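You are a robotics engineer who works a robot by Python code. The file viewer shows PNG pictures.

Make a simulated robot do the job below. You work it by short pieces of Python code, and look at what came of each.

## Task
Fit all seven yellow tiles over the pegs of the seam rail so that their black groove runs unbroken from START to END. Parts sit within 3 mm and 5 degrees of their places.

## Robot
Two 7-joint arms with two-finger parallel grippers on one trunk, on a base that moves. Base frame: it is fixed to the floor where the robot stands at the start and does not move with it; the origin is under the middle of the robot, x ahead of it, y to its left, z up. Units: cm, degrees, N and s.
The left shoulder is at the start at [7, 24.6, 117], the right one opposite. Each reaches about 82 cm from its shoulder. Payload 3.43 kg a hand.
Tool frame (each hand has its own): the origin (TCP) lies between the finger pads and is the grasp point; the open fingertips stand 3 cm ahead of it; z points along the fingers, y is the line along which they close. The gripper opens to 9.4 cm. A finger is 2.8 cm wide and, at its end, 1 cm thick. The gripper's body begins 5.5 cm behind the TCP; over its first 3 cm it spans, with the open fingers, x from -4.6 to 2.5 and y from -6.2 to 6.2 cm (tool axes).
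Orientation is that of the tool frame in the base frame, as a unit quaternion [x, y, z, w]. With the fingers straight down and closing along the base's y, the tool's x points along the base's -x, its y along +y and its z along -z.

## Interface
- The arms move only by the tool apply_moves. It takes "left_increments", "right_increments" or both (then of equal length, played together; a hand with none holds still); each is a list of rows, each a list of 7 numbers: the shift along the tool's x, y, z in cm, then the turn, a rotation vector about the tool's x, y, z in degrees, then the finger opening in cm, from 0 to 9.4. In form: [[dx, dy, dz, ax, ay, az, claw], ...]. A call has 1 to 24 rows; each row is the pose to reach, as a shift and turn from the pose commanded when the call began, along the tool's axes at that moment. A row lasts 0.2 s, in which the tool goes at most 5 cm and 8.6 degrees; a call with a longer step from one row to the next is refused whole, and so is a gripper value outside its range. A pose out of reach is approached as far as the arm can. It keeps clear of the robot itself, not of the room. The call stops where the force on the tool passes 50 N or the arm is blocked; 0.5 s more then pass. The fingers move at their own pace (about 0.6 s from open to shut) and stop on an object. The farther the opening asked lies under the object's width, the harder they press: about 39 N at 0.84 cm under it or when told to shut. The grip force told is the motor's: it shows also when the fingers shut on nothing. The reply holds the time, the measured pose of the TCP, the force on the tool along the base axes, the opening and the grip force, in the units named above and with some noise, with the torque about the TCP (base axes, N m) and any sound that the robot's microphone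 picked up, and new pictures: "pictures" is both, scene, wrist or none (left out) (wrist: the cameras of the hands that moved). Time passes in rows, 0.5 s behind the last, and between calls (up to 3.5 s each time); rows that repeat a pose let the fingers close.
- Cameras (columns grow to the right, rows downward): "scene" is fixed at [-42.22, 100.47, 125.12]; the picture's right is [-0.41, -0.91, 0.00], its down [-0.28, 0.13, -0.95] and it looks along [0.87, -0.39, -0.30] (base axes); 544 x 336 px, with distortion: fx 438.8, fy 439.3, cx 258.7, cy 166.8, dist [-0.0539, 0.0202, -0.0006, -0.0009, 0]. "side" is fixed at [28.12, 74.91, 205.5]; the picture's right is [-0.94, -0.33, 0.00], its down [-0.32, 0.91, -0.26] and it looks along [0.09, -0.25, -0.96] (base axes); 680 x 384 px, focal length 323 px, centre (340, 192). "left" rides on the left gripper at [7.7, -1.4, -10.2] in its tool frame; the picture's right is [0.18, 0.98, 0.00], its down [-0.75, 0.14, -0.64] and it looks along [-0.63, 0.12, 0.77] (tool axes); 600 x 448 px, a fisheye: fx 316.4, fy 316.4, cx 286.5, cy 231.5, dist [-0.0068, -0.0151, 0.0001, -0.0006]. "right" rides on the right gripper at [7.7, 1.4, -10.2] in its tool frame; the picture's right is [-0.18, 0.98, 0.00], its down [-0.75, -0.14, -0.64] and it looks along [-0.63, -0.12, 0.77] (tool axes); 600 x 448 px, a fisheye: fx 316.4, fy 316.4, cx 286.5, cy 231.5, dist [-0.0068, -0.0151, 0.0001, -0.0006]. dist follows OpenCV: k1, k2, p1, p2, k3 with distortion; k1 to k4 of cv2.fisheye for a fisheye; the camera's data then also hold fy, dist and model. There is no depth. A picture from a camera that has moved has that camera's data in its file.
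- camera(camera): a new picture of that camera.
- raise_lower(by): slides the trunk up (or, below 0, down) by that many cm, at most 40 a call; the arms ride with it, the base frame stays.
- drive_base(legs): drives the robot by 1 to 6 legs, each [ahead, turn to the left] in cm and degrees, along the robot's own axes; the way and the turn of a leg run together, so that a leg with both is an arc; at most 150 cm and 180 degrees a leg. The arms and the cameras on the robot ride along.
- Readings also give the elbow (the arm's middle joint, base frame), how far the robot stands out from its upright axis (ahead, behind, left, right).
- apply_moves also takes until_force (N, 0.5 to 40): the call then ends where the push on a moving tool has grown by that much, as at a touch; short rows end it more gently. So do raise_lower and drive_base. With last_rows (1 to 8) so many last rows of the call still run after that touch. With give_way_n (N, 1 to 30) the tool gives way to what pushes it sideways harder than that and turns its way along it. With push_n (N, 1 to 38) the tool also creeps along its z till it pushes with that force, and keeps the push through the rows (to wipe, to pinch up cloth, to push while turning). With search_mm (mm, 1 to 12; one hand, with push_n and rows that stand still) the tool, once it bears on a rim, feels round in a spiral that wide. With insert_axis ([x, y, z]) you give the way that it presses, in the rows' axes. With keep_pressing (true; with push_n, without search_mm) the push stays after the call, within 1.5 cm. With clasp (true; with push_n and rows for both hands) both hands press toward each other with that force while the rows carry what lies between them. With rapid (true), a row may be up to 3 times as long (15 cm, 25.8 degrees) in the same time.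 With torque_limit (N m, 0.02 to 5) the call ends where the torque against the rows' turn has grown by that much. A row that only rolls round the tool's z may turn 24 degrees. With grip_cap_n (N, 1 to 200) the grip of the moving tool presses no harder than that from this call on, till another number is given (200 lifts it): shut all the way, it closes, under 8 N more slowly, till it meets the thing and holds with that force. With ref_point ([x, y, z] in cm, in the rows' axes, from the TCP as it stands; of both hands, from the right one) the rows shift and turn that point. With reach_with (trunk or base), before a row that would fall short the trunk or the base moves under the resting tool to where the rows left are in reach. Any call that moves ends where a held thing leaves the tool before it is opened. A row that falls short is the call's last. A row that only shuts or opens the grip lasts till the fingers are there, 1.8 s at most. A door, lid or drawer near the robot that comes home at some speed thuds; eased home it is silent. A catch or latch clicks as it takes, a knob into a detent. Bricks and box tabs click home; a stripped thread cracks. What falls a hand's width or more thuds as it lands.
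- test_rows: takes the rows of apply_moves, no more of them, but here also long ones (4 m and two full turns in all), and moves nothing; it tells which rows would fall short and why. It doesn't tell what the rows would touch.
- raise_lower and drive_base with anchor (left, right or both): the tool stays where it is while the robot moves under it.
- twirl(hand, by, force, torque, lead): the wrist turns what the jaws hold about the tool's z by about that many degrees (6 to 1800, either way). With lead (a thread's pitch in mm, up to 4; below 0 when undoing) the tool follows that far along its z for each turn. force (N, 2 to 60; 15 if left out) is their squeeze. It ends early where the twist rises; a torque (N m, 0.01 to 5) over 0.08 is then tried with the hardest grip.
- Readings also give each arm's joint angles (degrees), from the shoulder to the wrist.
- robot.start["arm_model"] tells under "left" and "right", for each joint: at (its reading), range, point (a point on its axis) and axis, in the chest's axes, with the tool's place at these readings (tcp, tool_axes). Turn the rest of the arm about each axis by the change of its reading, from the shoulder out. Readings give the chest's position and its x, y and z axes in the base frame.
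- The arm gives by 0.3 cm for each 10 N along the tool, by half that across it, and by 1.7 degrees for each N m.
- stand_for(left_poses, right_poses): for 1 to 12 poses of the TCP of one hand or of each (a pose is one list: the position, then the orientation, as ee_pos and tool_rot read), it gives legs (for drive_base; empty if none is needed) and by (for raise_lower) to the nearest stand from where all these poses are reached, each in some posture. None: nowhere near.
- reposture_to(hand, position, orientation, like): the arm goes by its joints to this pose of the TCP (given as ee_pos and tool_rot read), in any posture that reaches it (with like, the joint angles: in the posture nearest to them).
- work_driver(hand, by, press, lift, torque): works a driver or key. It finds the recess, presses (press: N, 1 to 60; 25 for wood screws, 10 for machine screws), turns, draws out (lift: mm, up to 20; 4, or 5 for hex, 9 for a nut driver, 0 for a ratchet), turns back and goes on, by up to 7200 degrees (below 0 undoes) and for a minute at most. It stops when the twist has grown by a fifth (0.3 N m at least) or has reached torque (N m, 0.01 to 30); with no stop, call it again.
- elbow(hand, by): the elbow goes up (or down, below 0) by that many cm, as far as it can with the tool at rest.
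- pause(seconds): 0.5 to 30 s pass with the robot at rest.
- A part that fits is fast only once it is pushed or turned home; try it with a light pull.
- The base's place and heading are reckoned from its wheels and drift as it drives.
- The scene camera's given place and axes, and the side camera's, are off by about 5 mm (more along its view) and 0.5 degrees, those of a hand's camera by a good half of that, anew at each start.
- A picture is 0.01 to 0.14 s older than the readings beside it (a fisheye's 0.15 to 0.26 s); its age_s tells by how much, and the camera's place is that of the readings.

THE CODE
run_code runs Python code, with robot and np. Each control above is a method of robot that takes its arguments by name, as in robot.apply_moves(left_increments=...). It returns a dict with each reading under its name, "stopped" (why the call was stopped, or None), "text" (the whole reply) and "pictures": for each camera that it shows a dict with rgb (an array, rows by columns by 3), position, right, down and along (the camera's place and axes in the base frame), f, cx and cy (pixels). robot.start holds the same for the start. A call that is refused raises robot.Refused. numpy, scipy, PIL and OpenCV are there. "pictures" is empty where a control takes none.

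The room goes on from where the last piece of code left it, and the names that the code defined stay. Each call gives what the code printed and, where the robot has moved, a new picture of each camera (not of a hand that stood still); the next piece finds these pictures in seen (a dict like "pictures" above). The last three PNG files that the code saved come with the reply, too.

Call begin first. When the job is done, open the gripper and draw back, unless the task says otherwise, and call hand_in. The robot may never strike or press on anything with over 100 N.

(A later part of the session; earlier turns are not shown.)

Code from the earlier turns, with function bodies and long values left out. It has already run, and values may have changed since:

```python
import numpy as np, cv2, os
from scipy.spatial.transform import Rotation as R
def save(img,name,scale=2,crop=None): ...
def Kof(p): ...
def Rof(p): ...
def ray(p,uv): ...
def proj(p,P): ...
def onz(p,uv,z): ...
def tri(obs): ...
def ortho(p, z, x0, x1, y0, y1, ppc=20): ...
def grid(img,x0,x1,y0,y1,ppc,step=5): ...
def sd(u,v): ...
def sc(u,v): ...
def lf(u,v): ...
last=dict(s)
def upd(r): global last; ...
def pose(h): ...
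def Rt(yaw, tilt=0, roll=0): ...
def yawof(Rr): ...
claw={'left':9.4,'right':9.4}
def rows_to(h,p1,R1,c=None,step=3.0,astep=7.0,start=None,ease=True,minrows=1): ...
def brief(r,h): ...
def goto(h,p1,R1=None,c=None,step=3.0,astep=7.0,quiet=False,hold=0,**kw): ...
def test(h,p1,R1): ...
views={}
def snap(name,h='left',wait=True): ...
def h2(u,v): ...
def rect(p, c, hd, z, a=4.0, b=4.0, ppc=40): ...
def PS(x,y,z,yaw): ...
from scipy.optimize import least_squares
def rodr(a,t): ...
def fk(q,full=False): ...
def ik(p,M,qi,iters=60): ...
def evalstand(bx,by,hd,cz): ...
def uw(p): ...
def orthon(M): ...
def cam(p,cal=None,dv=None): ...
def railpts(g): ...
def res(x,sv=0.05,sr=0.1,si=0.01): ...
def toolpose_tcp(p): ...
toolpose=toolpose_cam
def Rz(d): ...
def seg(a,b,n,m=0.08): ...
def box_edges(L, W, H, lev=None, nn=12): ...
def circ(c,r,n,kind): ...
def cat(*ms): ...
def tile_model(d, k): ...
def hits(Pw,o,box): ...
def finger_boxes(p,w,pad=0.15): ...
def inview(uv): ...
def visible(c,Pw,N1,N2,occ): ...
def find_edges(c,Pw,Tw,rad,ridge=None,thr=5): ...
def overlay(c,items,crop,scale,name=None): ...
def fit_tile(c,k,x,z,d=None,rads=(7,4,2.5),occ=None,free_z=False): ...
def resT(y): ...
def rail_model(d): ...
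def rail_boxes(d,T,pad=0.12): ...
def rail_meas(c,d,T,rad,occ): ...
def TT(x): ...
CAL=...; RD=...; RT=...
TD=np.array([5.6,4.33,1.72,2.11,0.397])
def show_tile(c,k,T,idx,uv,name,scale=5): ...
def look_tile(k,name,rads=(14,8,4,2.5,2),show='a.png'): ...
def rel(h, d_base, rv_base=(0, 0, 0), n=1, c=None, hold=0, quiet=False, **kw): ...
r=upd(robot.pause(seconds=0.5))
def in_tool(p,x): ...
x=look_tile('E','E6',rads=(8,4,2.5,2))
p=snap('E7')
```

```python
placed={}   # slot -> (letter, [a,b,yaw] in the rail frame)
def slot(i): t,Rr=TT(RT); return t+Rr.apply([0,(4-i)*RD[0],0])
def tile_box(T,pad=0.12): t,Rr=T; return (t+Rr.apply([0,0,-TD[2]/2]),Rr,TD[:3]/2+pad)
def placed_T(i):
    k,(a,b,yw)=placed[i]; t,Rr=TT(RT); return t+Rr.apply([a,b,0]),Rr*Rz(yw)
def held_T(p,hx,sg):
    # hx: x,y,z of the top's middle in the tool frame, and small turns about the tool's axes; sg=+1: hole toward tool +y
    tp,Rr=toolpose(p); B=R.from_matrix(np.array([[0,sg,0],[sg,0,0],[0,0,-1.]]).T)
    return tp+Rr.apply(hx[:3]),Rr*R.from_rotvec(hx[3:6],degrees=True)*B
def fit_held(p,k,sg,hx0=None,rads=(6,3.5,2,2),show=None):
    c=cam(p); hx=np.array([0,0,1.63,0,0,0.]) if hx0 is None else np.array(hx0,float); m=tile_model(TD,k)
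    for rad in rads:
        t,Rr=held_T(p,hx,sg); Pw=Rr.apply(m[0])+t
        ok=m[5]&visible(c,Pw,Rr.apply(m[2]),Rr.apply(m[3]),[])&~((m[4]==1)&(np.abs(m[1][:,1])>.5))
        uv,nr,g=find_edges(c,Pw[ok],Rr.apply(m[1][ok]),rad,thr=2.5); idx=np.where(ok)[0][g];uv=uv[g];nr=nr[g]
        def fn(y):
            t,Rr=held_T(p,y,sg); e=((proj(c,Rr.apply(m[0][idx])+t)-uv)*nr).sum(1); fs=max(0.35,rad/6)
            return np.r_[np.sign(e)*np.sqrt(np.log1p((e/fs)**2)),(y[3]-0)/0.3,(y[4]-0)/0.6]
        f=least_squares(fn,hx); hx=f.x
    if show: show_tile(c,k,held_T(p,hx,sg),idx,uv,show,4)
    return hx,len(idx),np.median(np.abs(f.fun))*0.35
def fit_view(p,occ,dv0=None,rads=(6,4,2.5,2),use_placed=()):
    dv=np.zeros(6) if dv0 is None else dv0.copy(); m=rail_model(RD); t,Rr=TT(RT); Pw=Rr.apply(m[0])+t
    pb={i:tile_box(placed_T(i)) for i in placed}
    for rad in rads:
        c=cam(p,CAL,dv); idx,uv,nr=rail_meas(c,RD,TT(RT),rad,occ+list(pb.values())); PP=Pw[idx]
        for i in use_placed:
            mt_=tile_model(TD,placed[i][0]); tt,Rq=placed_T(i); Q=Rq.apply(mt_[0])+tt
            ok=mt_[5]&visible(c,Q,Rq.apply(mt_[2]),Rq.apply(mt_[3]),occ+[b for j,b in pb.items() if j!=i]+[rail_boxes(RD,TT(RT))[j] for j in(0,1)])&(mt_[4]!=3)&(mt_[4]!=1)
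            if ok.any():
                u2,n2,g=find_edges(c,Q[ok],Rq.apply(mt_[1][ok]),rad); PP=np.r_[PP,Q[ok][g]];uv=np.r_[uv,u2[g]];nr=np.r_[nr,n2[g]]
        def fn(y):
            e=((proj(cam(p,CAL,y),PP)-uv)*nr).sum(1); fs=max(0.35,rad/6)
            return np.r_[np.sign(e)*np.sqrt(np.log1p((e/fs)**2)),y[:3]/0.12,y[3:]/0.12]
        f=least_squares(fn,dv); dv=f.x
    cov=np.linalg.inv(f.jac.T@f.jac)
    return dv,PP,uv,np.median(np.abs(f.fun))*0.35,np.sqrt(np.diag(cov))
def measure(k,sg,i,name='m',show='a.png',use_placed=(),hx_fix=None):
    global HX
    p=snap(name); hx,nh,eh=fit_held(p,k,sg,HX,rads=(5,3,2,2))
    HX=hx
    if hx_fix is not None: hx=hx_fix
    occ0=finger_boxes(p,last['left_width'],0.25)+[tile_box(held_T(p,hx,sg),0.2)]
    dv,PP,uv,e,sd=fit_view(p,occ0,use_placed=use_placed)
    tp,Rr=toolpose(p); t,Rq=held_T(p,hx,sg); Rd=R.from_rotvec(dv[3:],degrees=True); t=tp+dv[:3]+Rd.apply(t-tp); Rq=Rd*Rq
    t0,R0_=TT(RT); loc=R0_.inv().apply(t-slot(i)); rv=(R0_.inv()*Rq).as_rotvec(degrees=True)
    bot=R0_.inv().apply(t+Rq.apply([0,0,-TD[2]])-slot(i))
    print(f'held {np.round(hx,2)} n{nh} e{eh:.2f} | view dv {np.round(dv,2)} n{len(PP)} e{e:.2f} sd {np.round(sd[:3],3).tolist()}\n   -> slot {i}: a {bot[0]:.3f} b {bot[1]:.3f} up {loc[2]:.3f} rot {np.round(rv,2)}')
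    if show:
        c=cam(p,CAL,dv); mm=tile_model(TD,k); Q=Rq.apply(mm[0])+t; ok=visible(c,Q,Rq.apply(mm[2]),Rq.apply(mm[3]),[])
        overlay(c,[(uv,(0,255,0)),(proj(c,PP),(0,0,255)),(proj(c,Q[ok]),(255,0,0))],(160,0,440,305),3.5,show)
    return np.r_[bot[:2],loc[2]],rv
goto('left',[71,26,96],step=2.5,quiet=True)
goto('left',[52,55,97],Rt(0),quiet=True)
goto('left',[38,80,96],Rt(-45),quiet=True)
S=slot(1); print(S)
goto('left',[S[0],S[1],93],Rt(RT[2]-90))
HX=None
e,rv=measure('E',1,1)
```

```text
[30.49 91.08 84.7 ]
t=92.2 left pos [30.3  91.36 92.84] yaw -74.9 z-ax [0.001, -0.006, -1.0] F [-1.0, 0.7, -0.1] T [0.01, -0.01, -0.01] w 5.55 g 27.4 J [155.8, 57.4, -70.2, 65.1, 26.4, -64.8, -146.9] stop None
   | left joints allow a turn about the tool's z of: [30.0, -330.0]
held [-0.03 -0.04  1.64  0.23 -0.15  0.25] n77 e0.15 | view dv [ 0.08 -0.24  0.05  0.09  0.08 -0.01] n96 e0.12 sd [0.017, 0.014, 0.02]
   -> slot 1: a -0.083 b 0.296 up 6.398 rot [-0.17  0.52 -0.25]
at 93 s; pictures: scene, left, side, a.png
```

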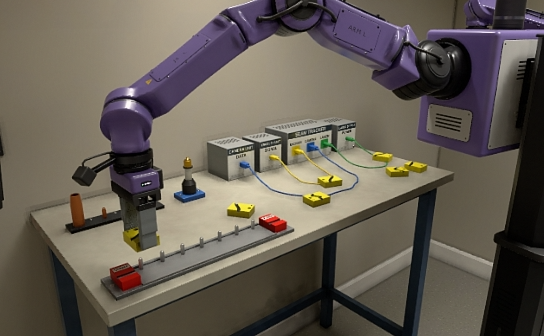

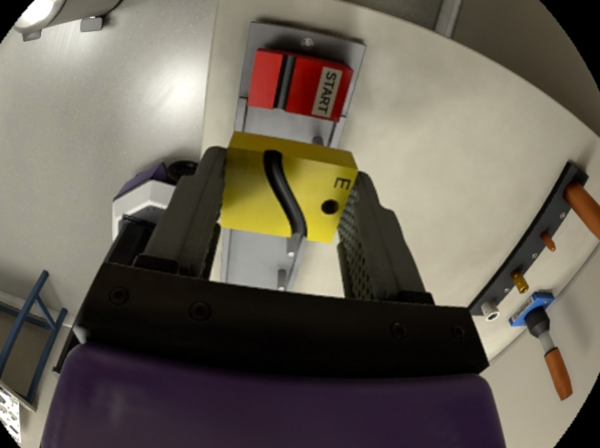

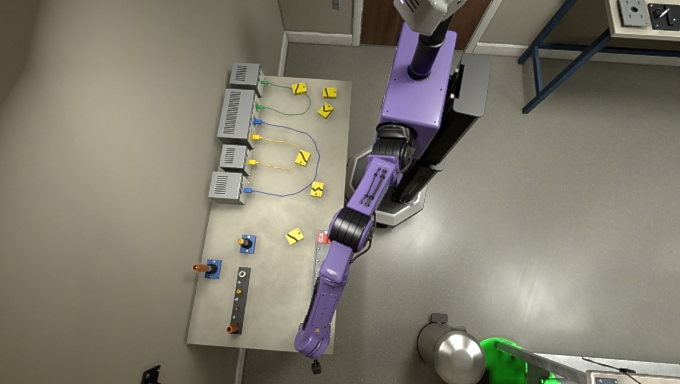

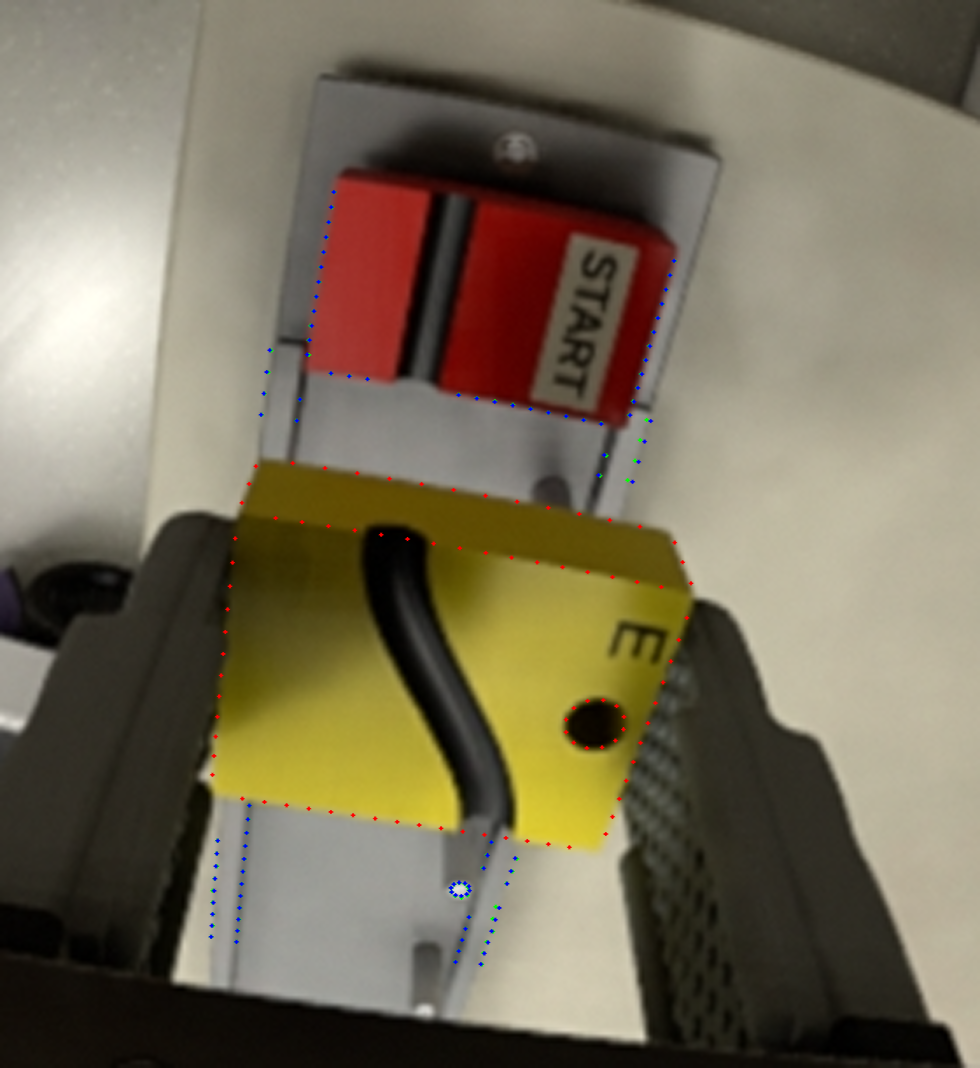

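```python
def correct(e,rv,tgt,gain=1.0,rot=True,**kw):
    Rr=Rz(RT[2]); d=Rr.apply((np.array(tgt)-e)*gain); r_=Rr.apply(-np.array(rv)*gain) if rot else np.zeros(3)
    # turning about the TCP moves the tile's bottom a little
    d=d-np.cross(np.radians(r_),[0,0,-3.35])
    n=max(2,int(np.ceil(np.linalg.norm(d)/0.6)))
    return rel('left',d,r_,n=n,hold=1,**kw)
correct(e,rv,[0,-0.04,2.9],until_force=5)
e,rv=measure('E',1,1)
correct(e,rv,[0,-0.04,2.35],until_force=4)
e,rv=measure('E',1,1)
```

```text
t=94.6 left pos [30.78 90.96 89.17] yaw -75.0 z-ax [0.008, -0.003, -1.0] F [-0.2, -0.5, -1.2] T [-0.03, 0.01, -0.01] w 5.55 g 27.7 J [153.7, 60.4, -66.9, 66.0, 24.1, -59.3, -148.2] stop None
   | left joints allow a turn about the tool's z of: [30.0, -330.0]
held [-0.02 -0.05  1.62  0.24 -0.18  0.29] n77 e0.15 | view dv [ 0.03 -0.02  0.06  0.12  0.08  0.02] n82 e0.09 sd [0.011, 0.009, 0.015]
   -> slot 1: a 0.216 b -0.393 up 2.851 rot [-0.21 -0.02 -0.27]
t=96.1 left pos [30.23 91.19 88.74] yaw -74.5 z-ax [0.009, 0.006, -1.0] F [0.1, 0.5, -1.1] T [0.0, -0.01, 0.01] w 5.55 g 27.8 J [153.8, 61.4, -67.2, 65.3, 24.2, -58.7, -148.5] stop None
   | left joints allow a turn about the tool's z of: [30.0, -330.0]
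held [-0.02 -0.04  1.63  0.22 -0.2   0.31] n77 e0.17 | view dv [ 0.06 -0.   -0.04  0.14  0.1  -0.02] n72 e0.12 sd [0.01, 0.011, 0.016]
   -> slot 1: a -0.116 b 0.018 up 2.403 rot [ 0.17 -0.47  0.22]
at 97 s; pictures: scene, left, side, a.png
```

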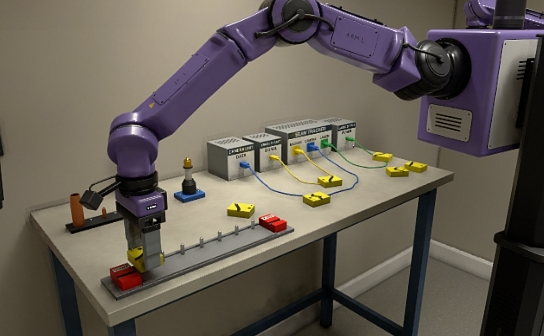

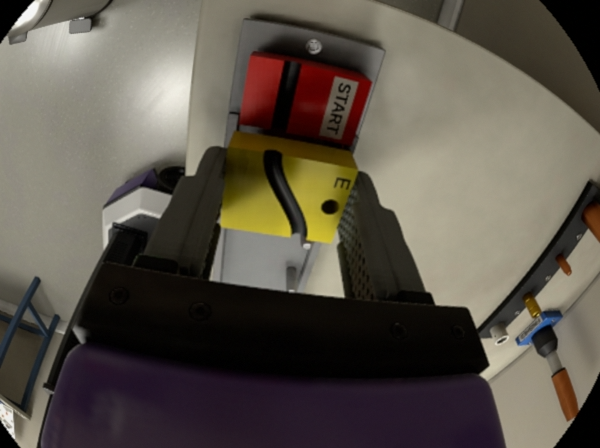

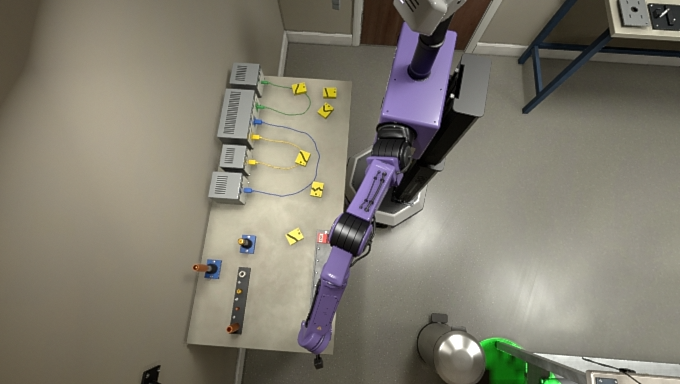

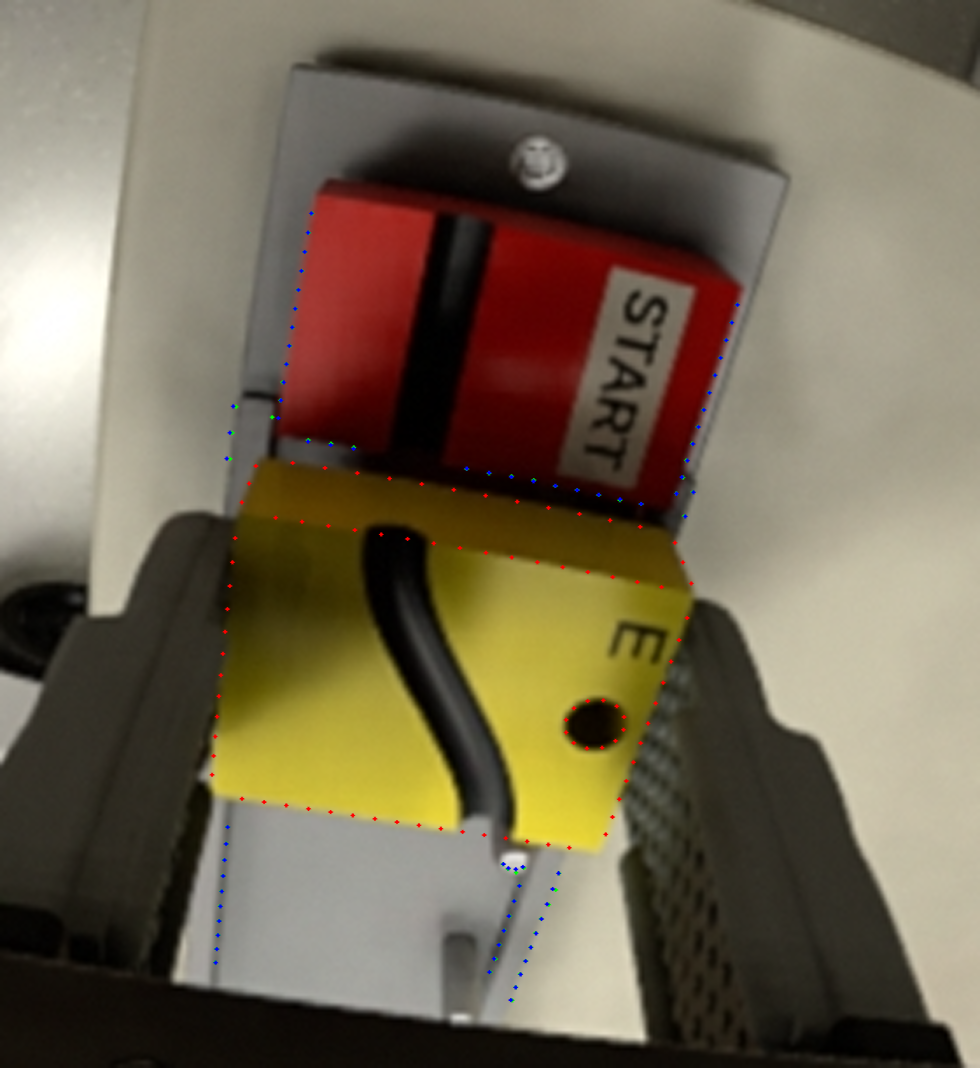

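```python
for it in range(3):
    correct(e,rv*[0.5,0.5,1],[0,-0.05,2.25],gain=0.7,until_force=4)
    e,rv=measure('E',1,1)
    if abs(e[0])<0.04 and abs(e[1]+0.05)<0.03: break
```

```text
t=97.7 left pos [30.55 91.18 88.8 ] yaw -74.9 z-ax [0.002, 0.003, -1.0] F [-0.7, 0.1, -0.9] T [-0.03, -0.05, -0.01] w 5.55 g 28.0 J [151.4, 61.3, -66.2, 64.8, 25.5, -59.1, -149.1] stop None
   | left joints allow a turn about the tool's z of: [30.0, -330.0]
held [-0.02 -0.04  1.63  0.22 -0.24  0.35] n77 e0.17 | view dv [ 0.1  -0.06  0.02  0.07  0.03 -0.07] n64 e0.10 sd [0.013, 0.024, 0.015]
   -> slot 1: a -0.051 b 0.005 up 2.312 rot [ 0.03  0.08 -0.22]
t=99.0 left pos [30.49 91.16 88.5 ] yaw -74.9 z-ax [0.002, 0.003, -1.0] F [0.2, 0.5, -0.1] T [0.01, -0.02, 0.0] w 5.55 g 27.6 J [151.4, 61.1, -66.2, 65.2, 25.5, -58.8, -149.2] stop None
   | left joints allow a turn about the tool's z of: [30.0, -330.0]
held [-0.02 -0.05  1.62  0.23 -0.21  0.36] n78 e0.19 | view dv [ 0.02 -0.01 -0.05  0.12  0.09  0.02] n74 e0.09 sd [0.01, 0.01, 0.015]
   -> slot 1: a -0.036 b -0.142 up 2.287 rot [ 0.09 -0.   -0.23]
t=100.2 left pos [30.51 91.14 88.51] yaw -74.3 z-ax [0.004, 0.002, -1.0] F [-0.7, 0.1, -0.4] T [0.01, -0.02, 0.0] w 5.55 g 28.0 J [151.1, 61.3, -66.0, 64.8, 25.6, -59.1, -148.6] stop None
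   | left joints allow a turn about the tool's z of: [30.0, -330.0]
held [-0.02 -0.05  1.62  0.3  -0.19  0.38] n78 e0.16 | view dv [ 0.16 -0.07  0.1   0.09  0.03 -0.04] n68 e0.13 sd [0.012, 0.021, 0.015]
   -> slot 1: a 0.022 b -0.044 up 2.247 rot [0.04 0.13 0.24]
at 101 s; pictures: scene, side, a.png
```

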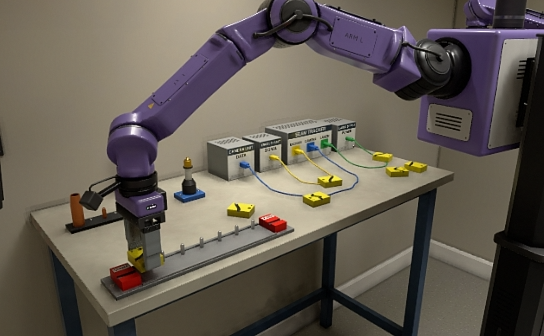

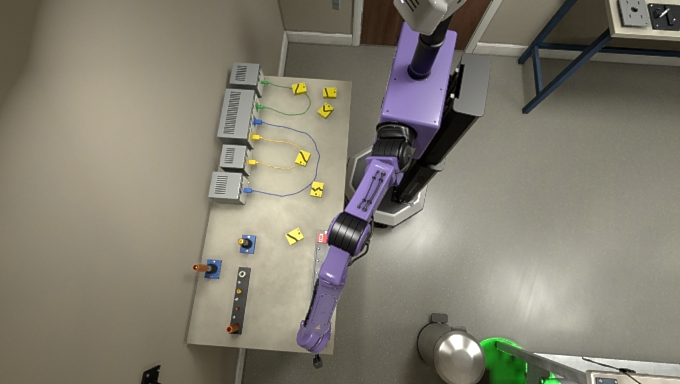

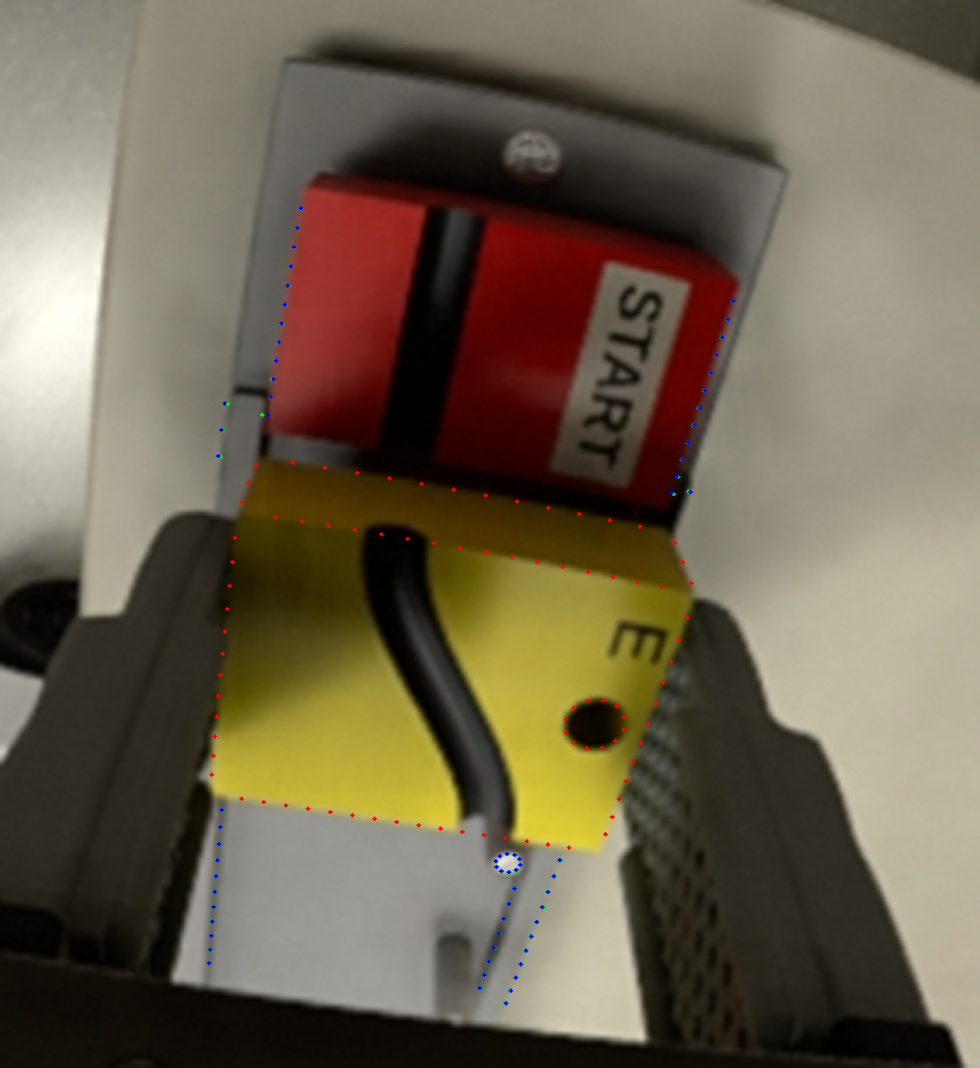

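```python
r=rel('left',[0,0,-0.9],n=9,until_force=5)
e,rv=measure('E',1,1)
```

```text
t=102.9 left pos [30.52 91.24 87.72] yaw -74.3 z-ax [0.002, 0.003, -1.0] F [-0.6, 0.5, -1.1] T [0.04, 0.0, -0.02] w 5.55 g 27.8 J [150.4, 62.6, -64.9, 64.1, 24.9, -58.4, -148.5] stop None
   | left joints allow a turn about the tool's z of: [30.0, -330.0]
held [-0.05 -0.04  1.65  0.1  -0.53  0.18] n76 e0.17 | view dv [ 0.05  0.09 -0.11  0.13  0.11 -0.05] n64 e0.19 sd [0.009, 0.015, 0.015]
   -> slot 1: a 0.006 b -0.044 up 1.347 rot [-0.32 -0.07  0.46]
at 103 s; pictures: scene, left, side, a.png
```

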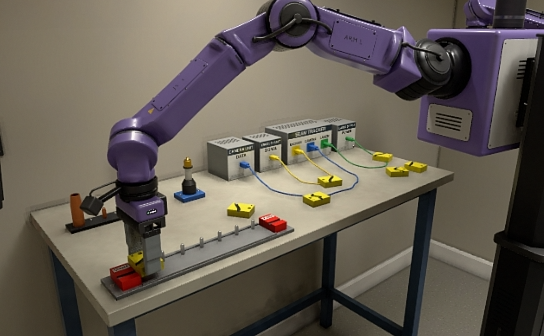

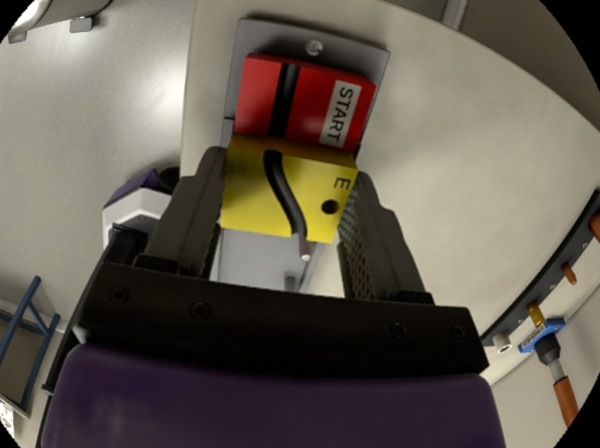

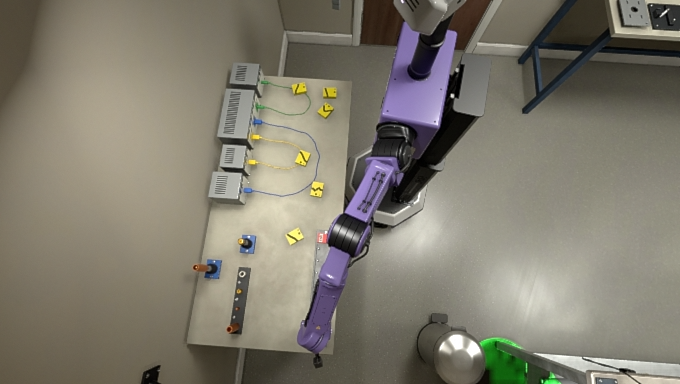

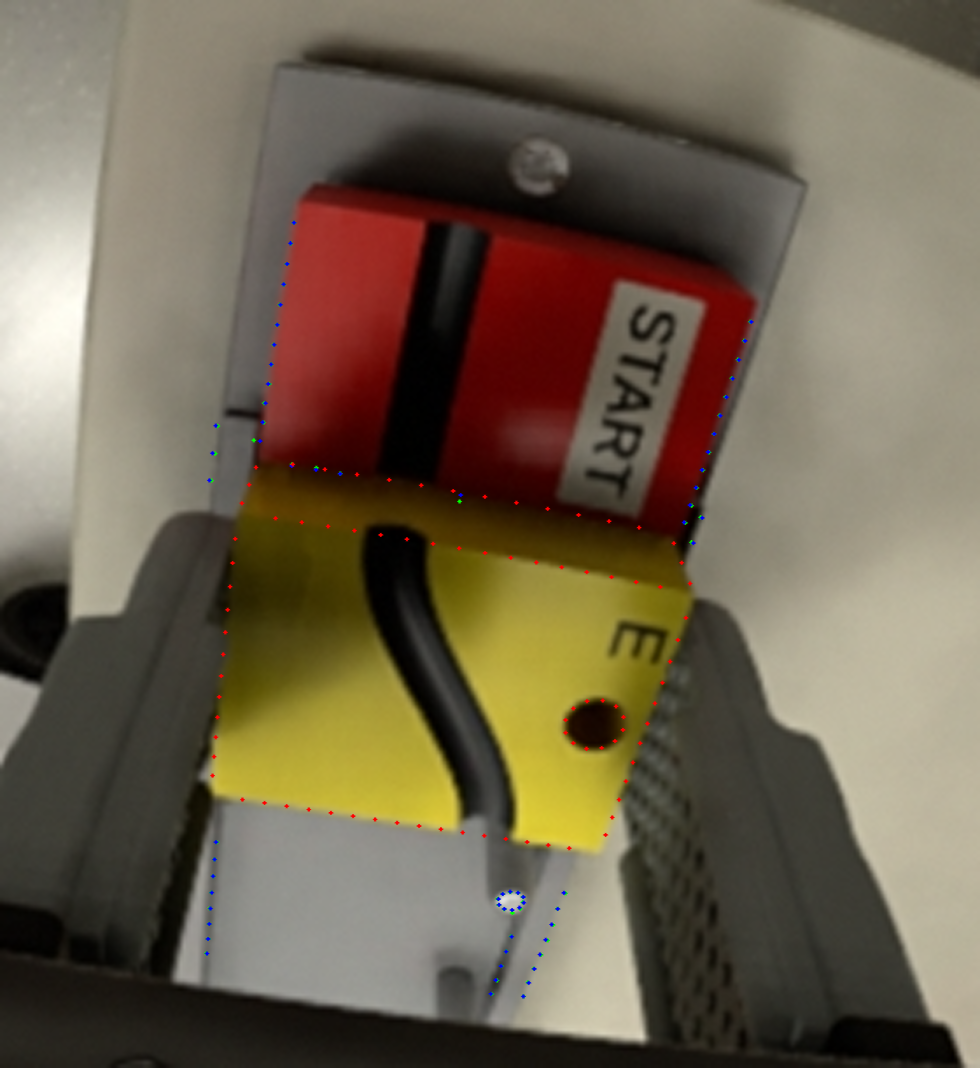

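```python
HXg=np.array([-0.02,-0.045,1.625,0.25,-0.2,0.35])
def rd(a,b,z): return Rz(RT[2]).apply([a,b,z])
r=rel('left',rd(0,0.05,-1.8),n=18,until_force=5)
e,rv=measure('E',1,1,hx_fix=HXg)
```

```text
t=107.4 left pos [30.35 91.13 86.32] yaw -74.3 z-ax [0.001, 0.002, -1.0] F [0.5, 0.6, 0.2] T [0.05, 0.04, 0.03] w 5.55 g 28.0 J [148.9, 64.4, -63.0, 63.1, 23.6, -57.2, -148.3] stop stopped in row 17 (left hand): the force on the tool changed by as much as was asked; the commanded pose now lies on the row's line, as far along as the tool got
   | left joints allow a turn about the tool's z of: [30.0, -330.0]
   | stopped in row 17 (left hand): the force on the tool changed by as much as was asked; the commanded pose now lies on the row's line, as far along as the tool got
held [-0.02 -0.04  1.62  0.25 -0.2   0.35] n69 e0.16 | view dv [ 0.04 -0.1  -0.15 -0.22  0.01  0.13] n62 e0.22 sd [0.009, 0.015, 0.014]
   -> slot 1: a -0.030 b -0.130 up -0.127 rot [-0.09  0.12  0.55]
at 108 s; pictures: scene, left, side, a.png
```

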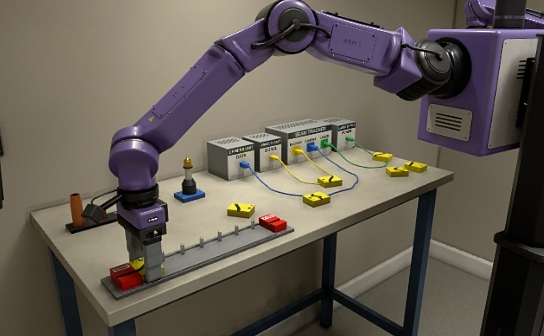

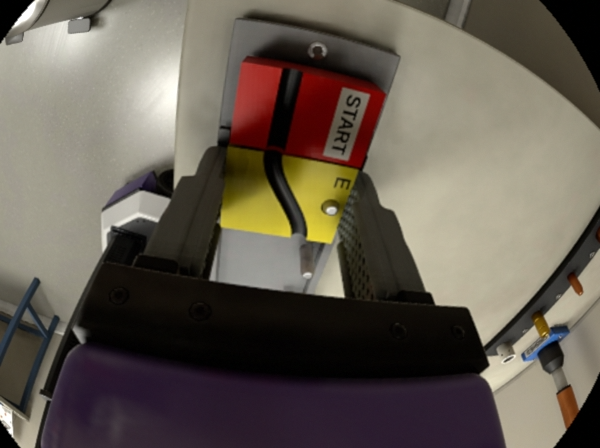

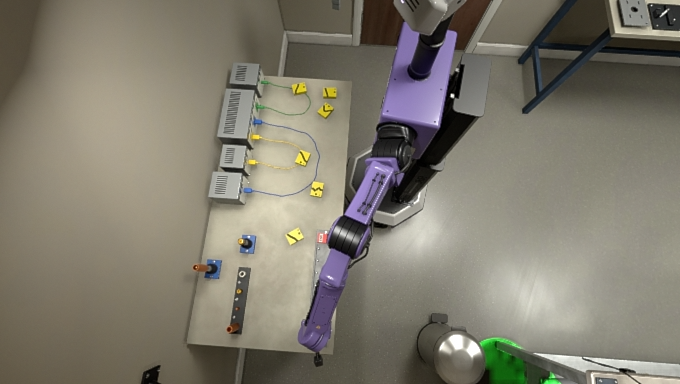

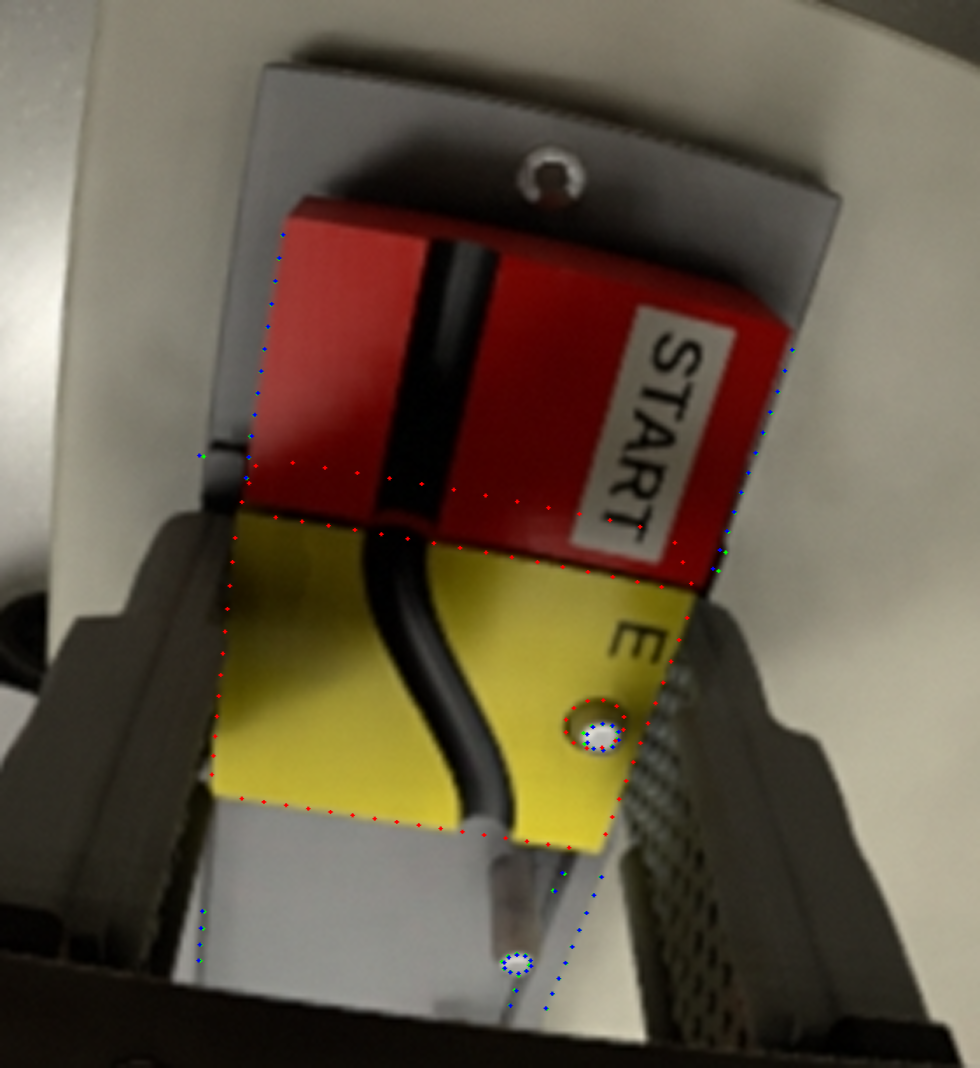

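```python
r=rel('left',rd(0.02,0.2,0.02),[0,0,-0.4],n=5,until_force=4)
e,rv=measure('E',1,1,hx_fix=HXg)
```

```text
t=109.1 left pos [30.38 91.37 86.26] yaw -74.9 z-ax [0.002, -0.001, -1.0] F [0.2, -2.5, 1.1] T [-0.03, 0.01, -0.04] w 5.55 g 27.8 J [148.8, 64.9, -62.7, 62.2, 23.4, -57.8, -148.4] stop None
   | left joints allow a turn about the tool's z of: [30.0, -330.0]
held [-0.02 -0.04  1.62  0.25 -0.2   0.35] n67 e0.19 | view dv [ 0.15 -0.15 -0.12 -0.29 -0.04  0.19] n65 e0.28 sd [0.008, 0.015, 0.014]
   -> slot 1: a -0.023 b -0.039 up -0.141 rot [-0.42  0.23 -0.12]
at 110 s; pictures: scene, side, a.png
```

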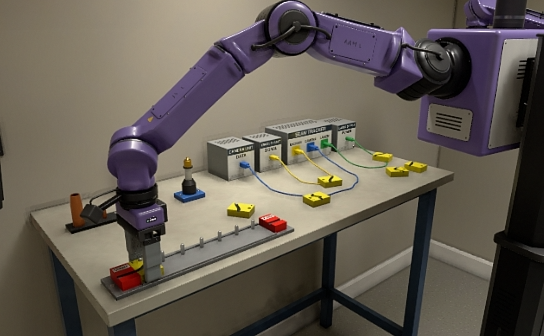

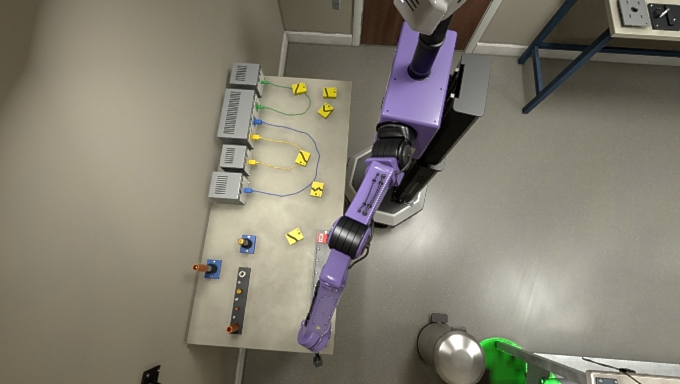

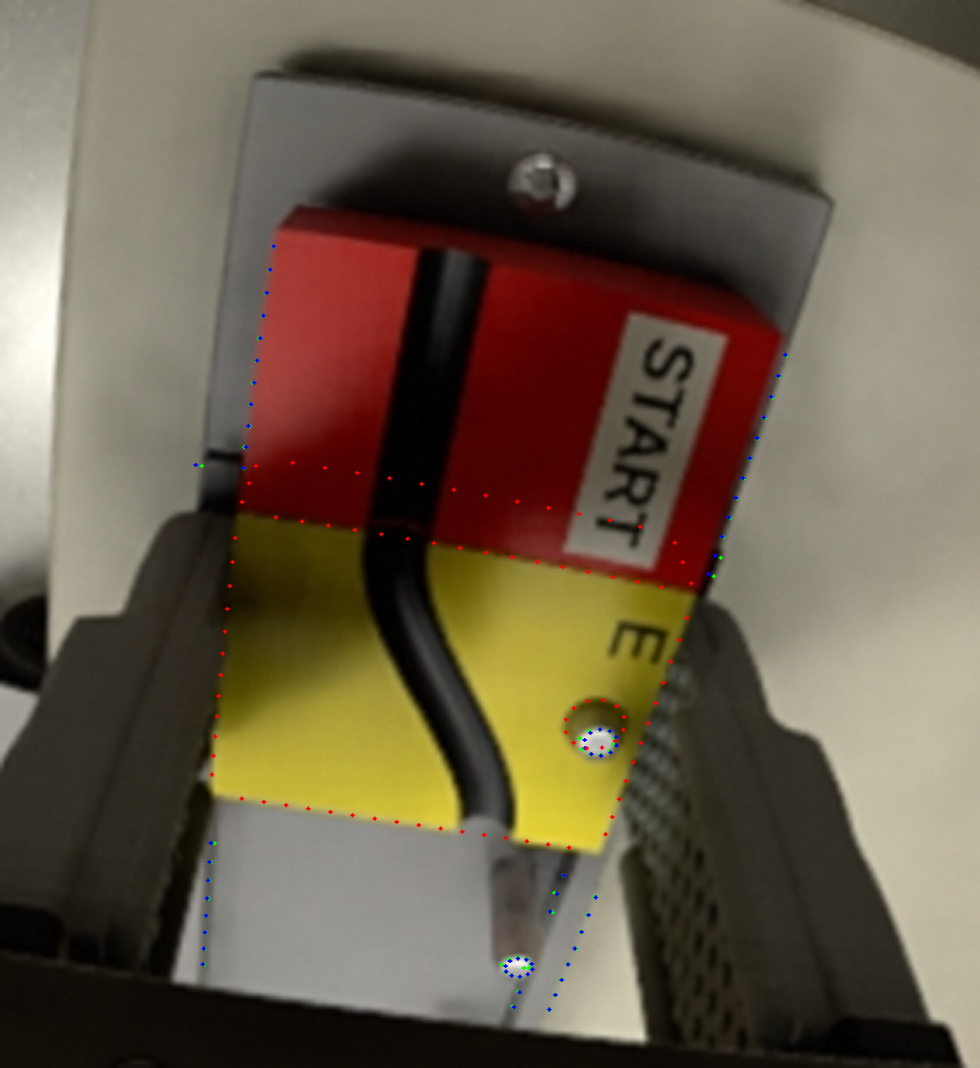

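```python
views['E_seat']=views['m']
def release():
    rel('left',[0,0,0],c=6.1,n=2,quiet=True)
    rel('left',[0,0,0],c=7.6,n=2,quiet=True)
    return rel('left',[0,0,3.5],n=6,until_force=5)
release()
p=snap('q1'); save(p['rgb'],'a.png',3,(130,0,470,310))
goto('left',[31.5,88,91],Rt(-70),c=9.4,quiet=True); p=snap('q2')
goto('left',[32,89,93],Rt(15),quiet=True); p=snap('q3'); save(p['rgb'],'b.png',2)
goto('left',[31,90,91],Rt(105),quiet=True); p=snap('q4')
goto('left',[32,86,90],Rt(105)); p=snap('q5'); save(p['rgb'],'c.png',3,(130,0,470,310))
```

```text
t=113.2 left pos [30.41 91.45 89.78] yaw -74.9 z-ax [0.002, -0.001, -1.0] F [-0.2, 0.6, 0.7] T [0.02, 0.0, 0.05] w 7.67 g 0.1 J [152.5, 60.5, -67.2, 64.4, 25.7, -60.8, -148.4] stop None
   | left joints allow a turn about the tool's z of: [30.0, -330.0]
t=123.5 left pos [32.12 85.9  89.96] yaw 105.0 z-ax [0.004, -0.001, -1.0] F [0.2, -0.5, -0.7] T [0.02, -0.01, -0.02] w 9.32 g 0.1 J [127.9, 42.9, -68.8, 83.2, 64.7, -60.9, 10.8] stop None
   | left joints allow a turn about the tool's z of: [210.0, -160.0]
at 124 s; pictures: scene, left, side, a.png, b.png, c.png
```

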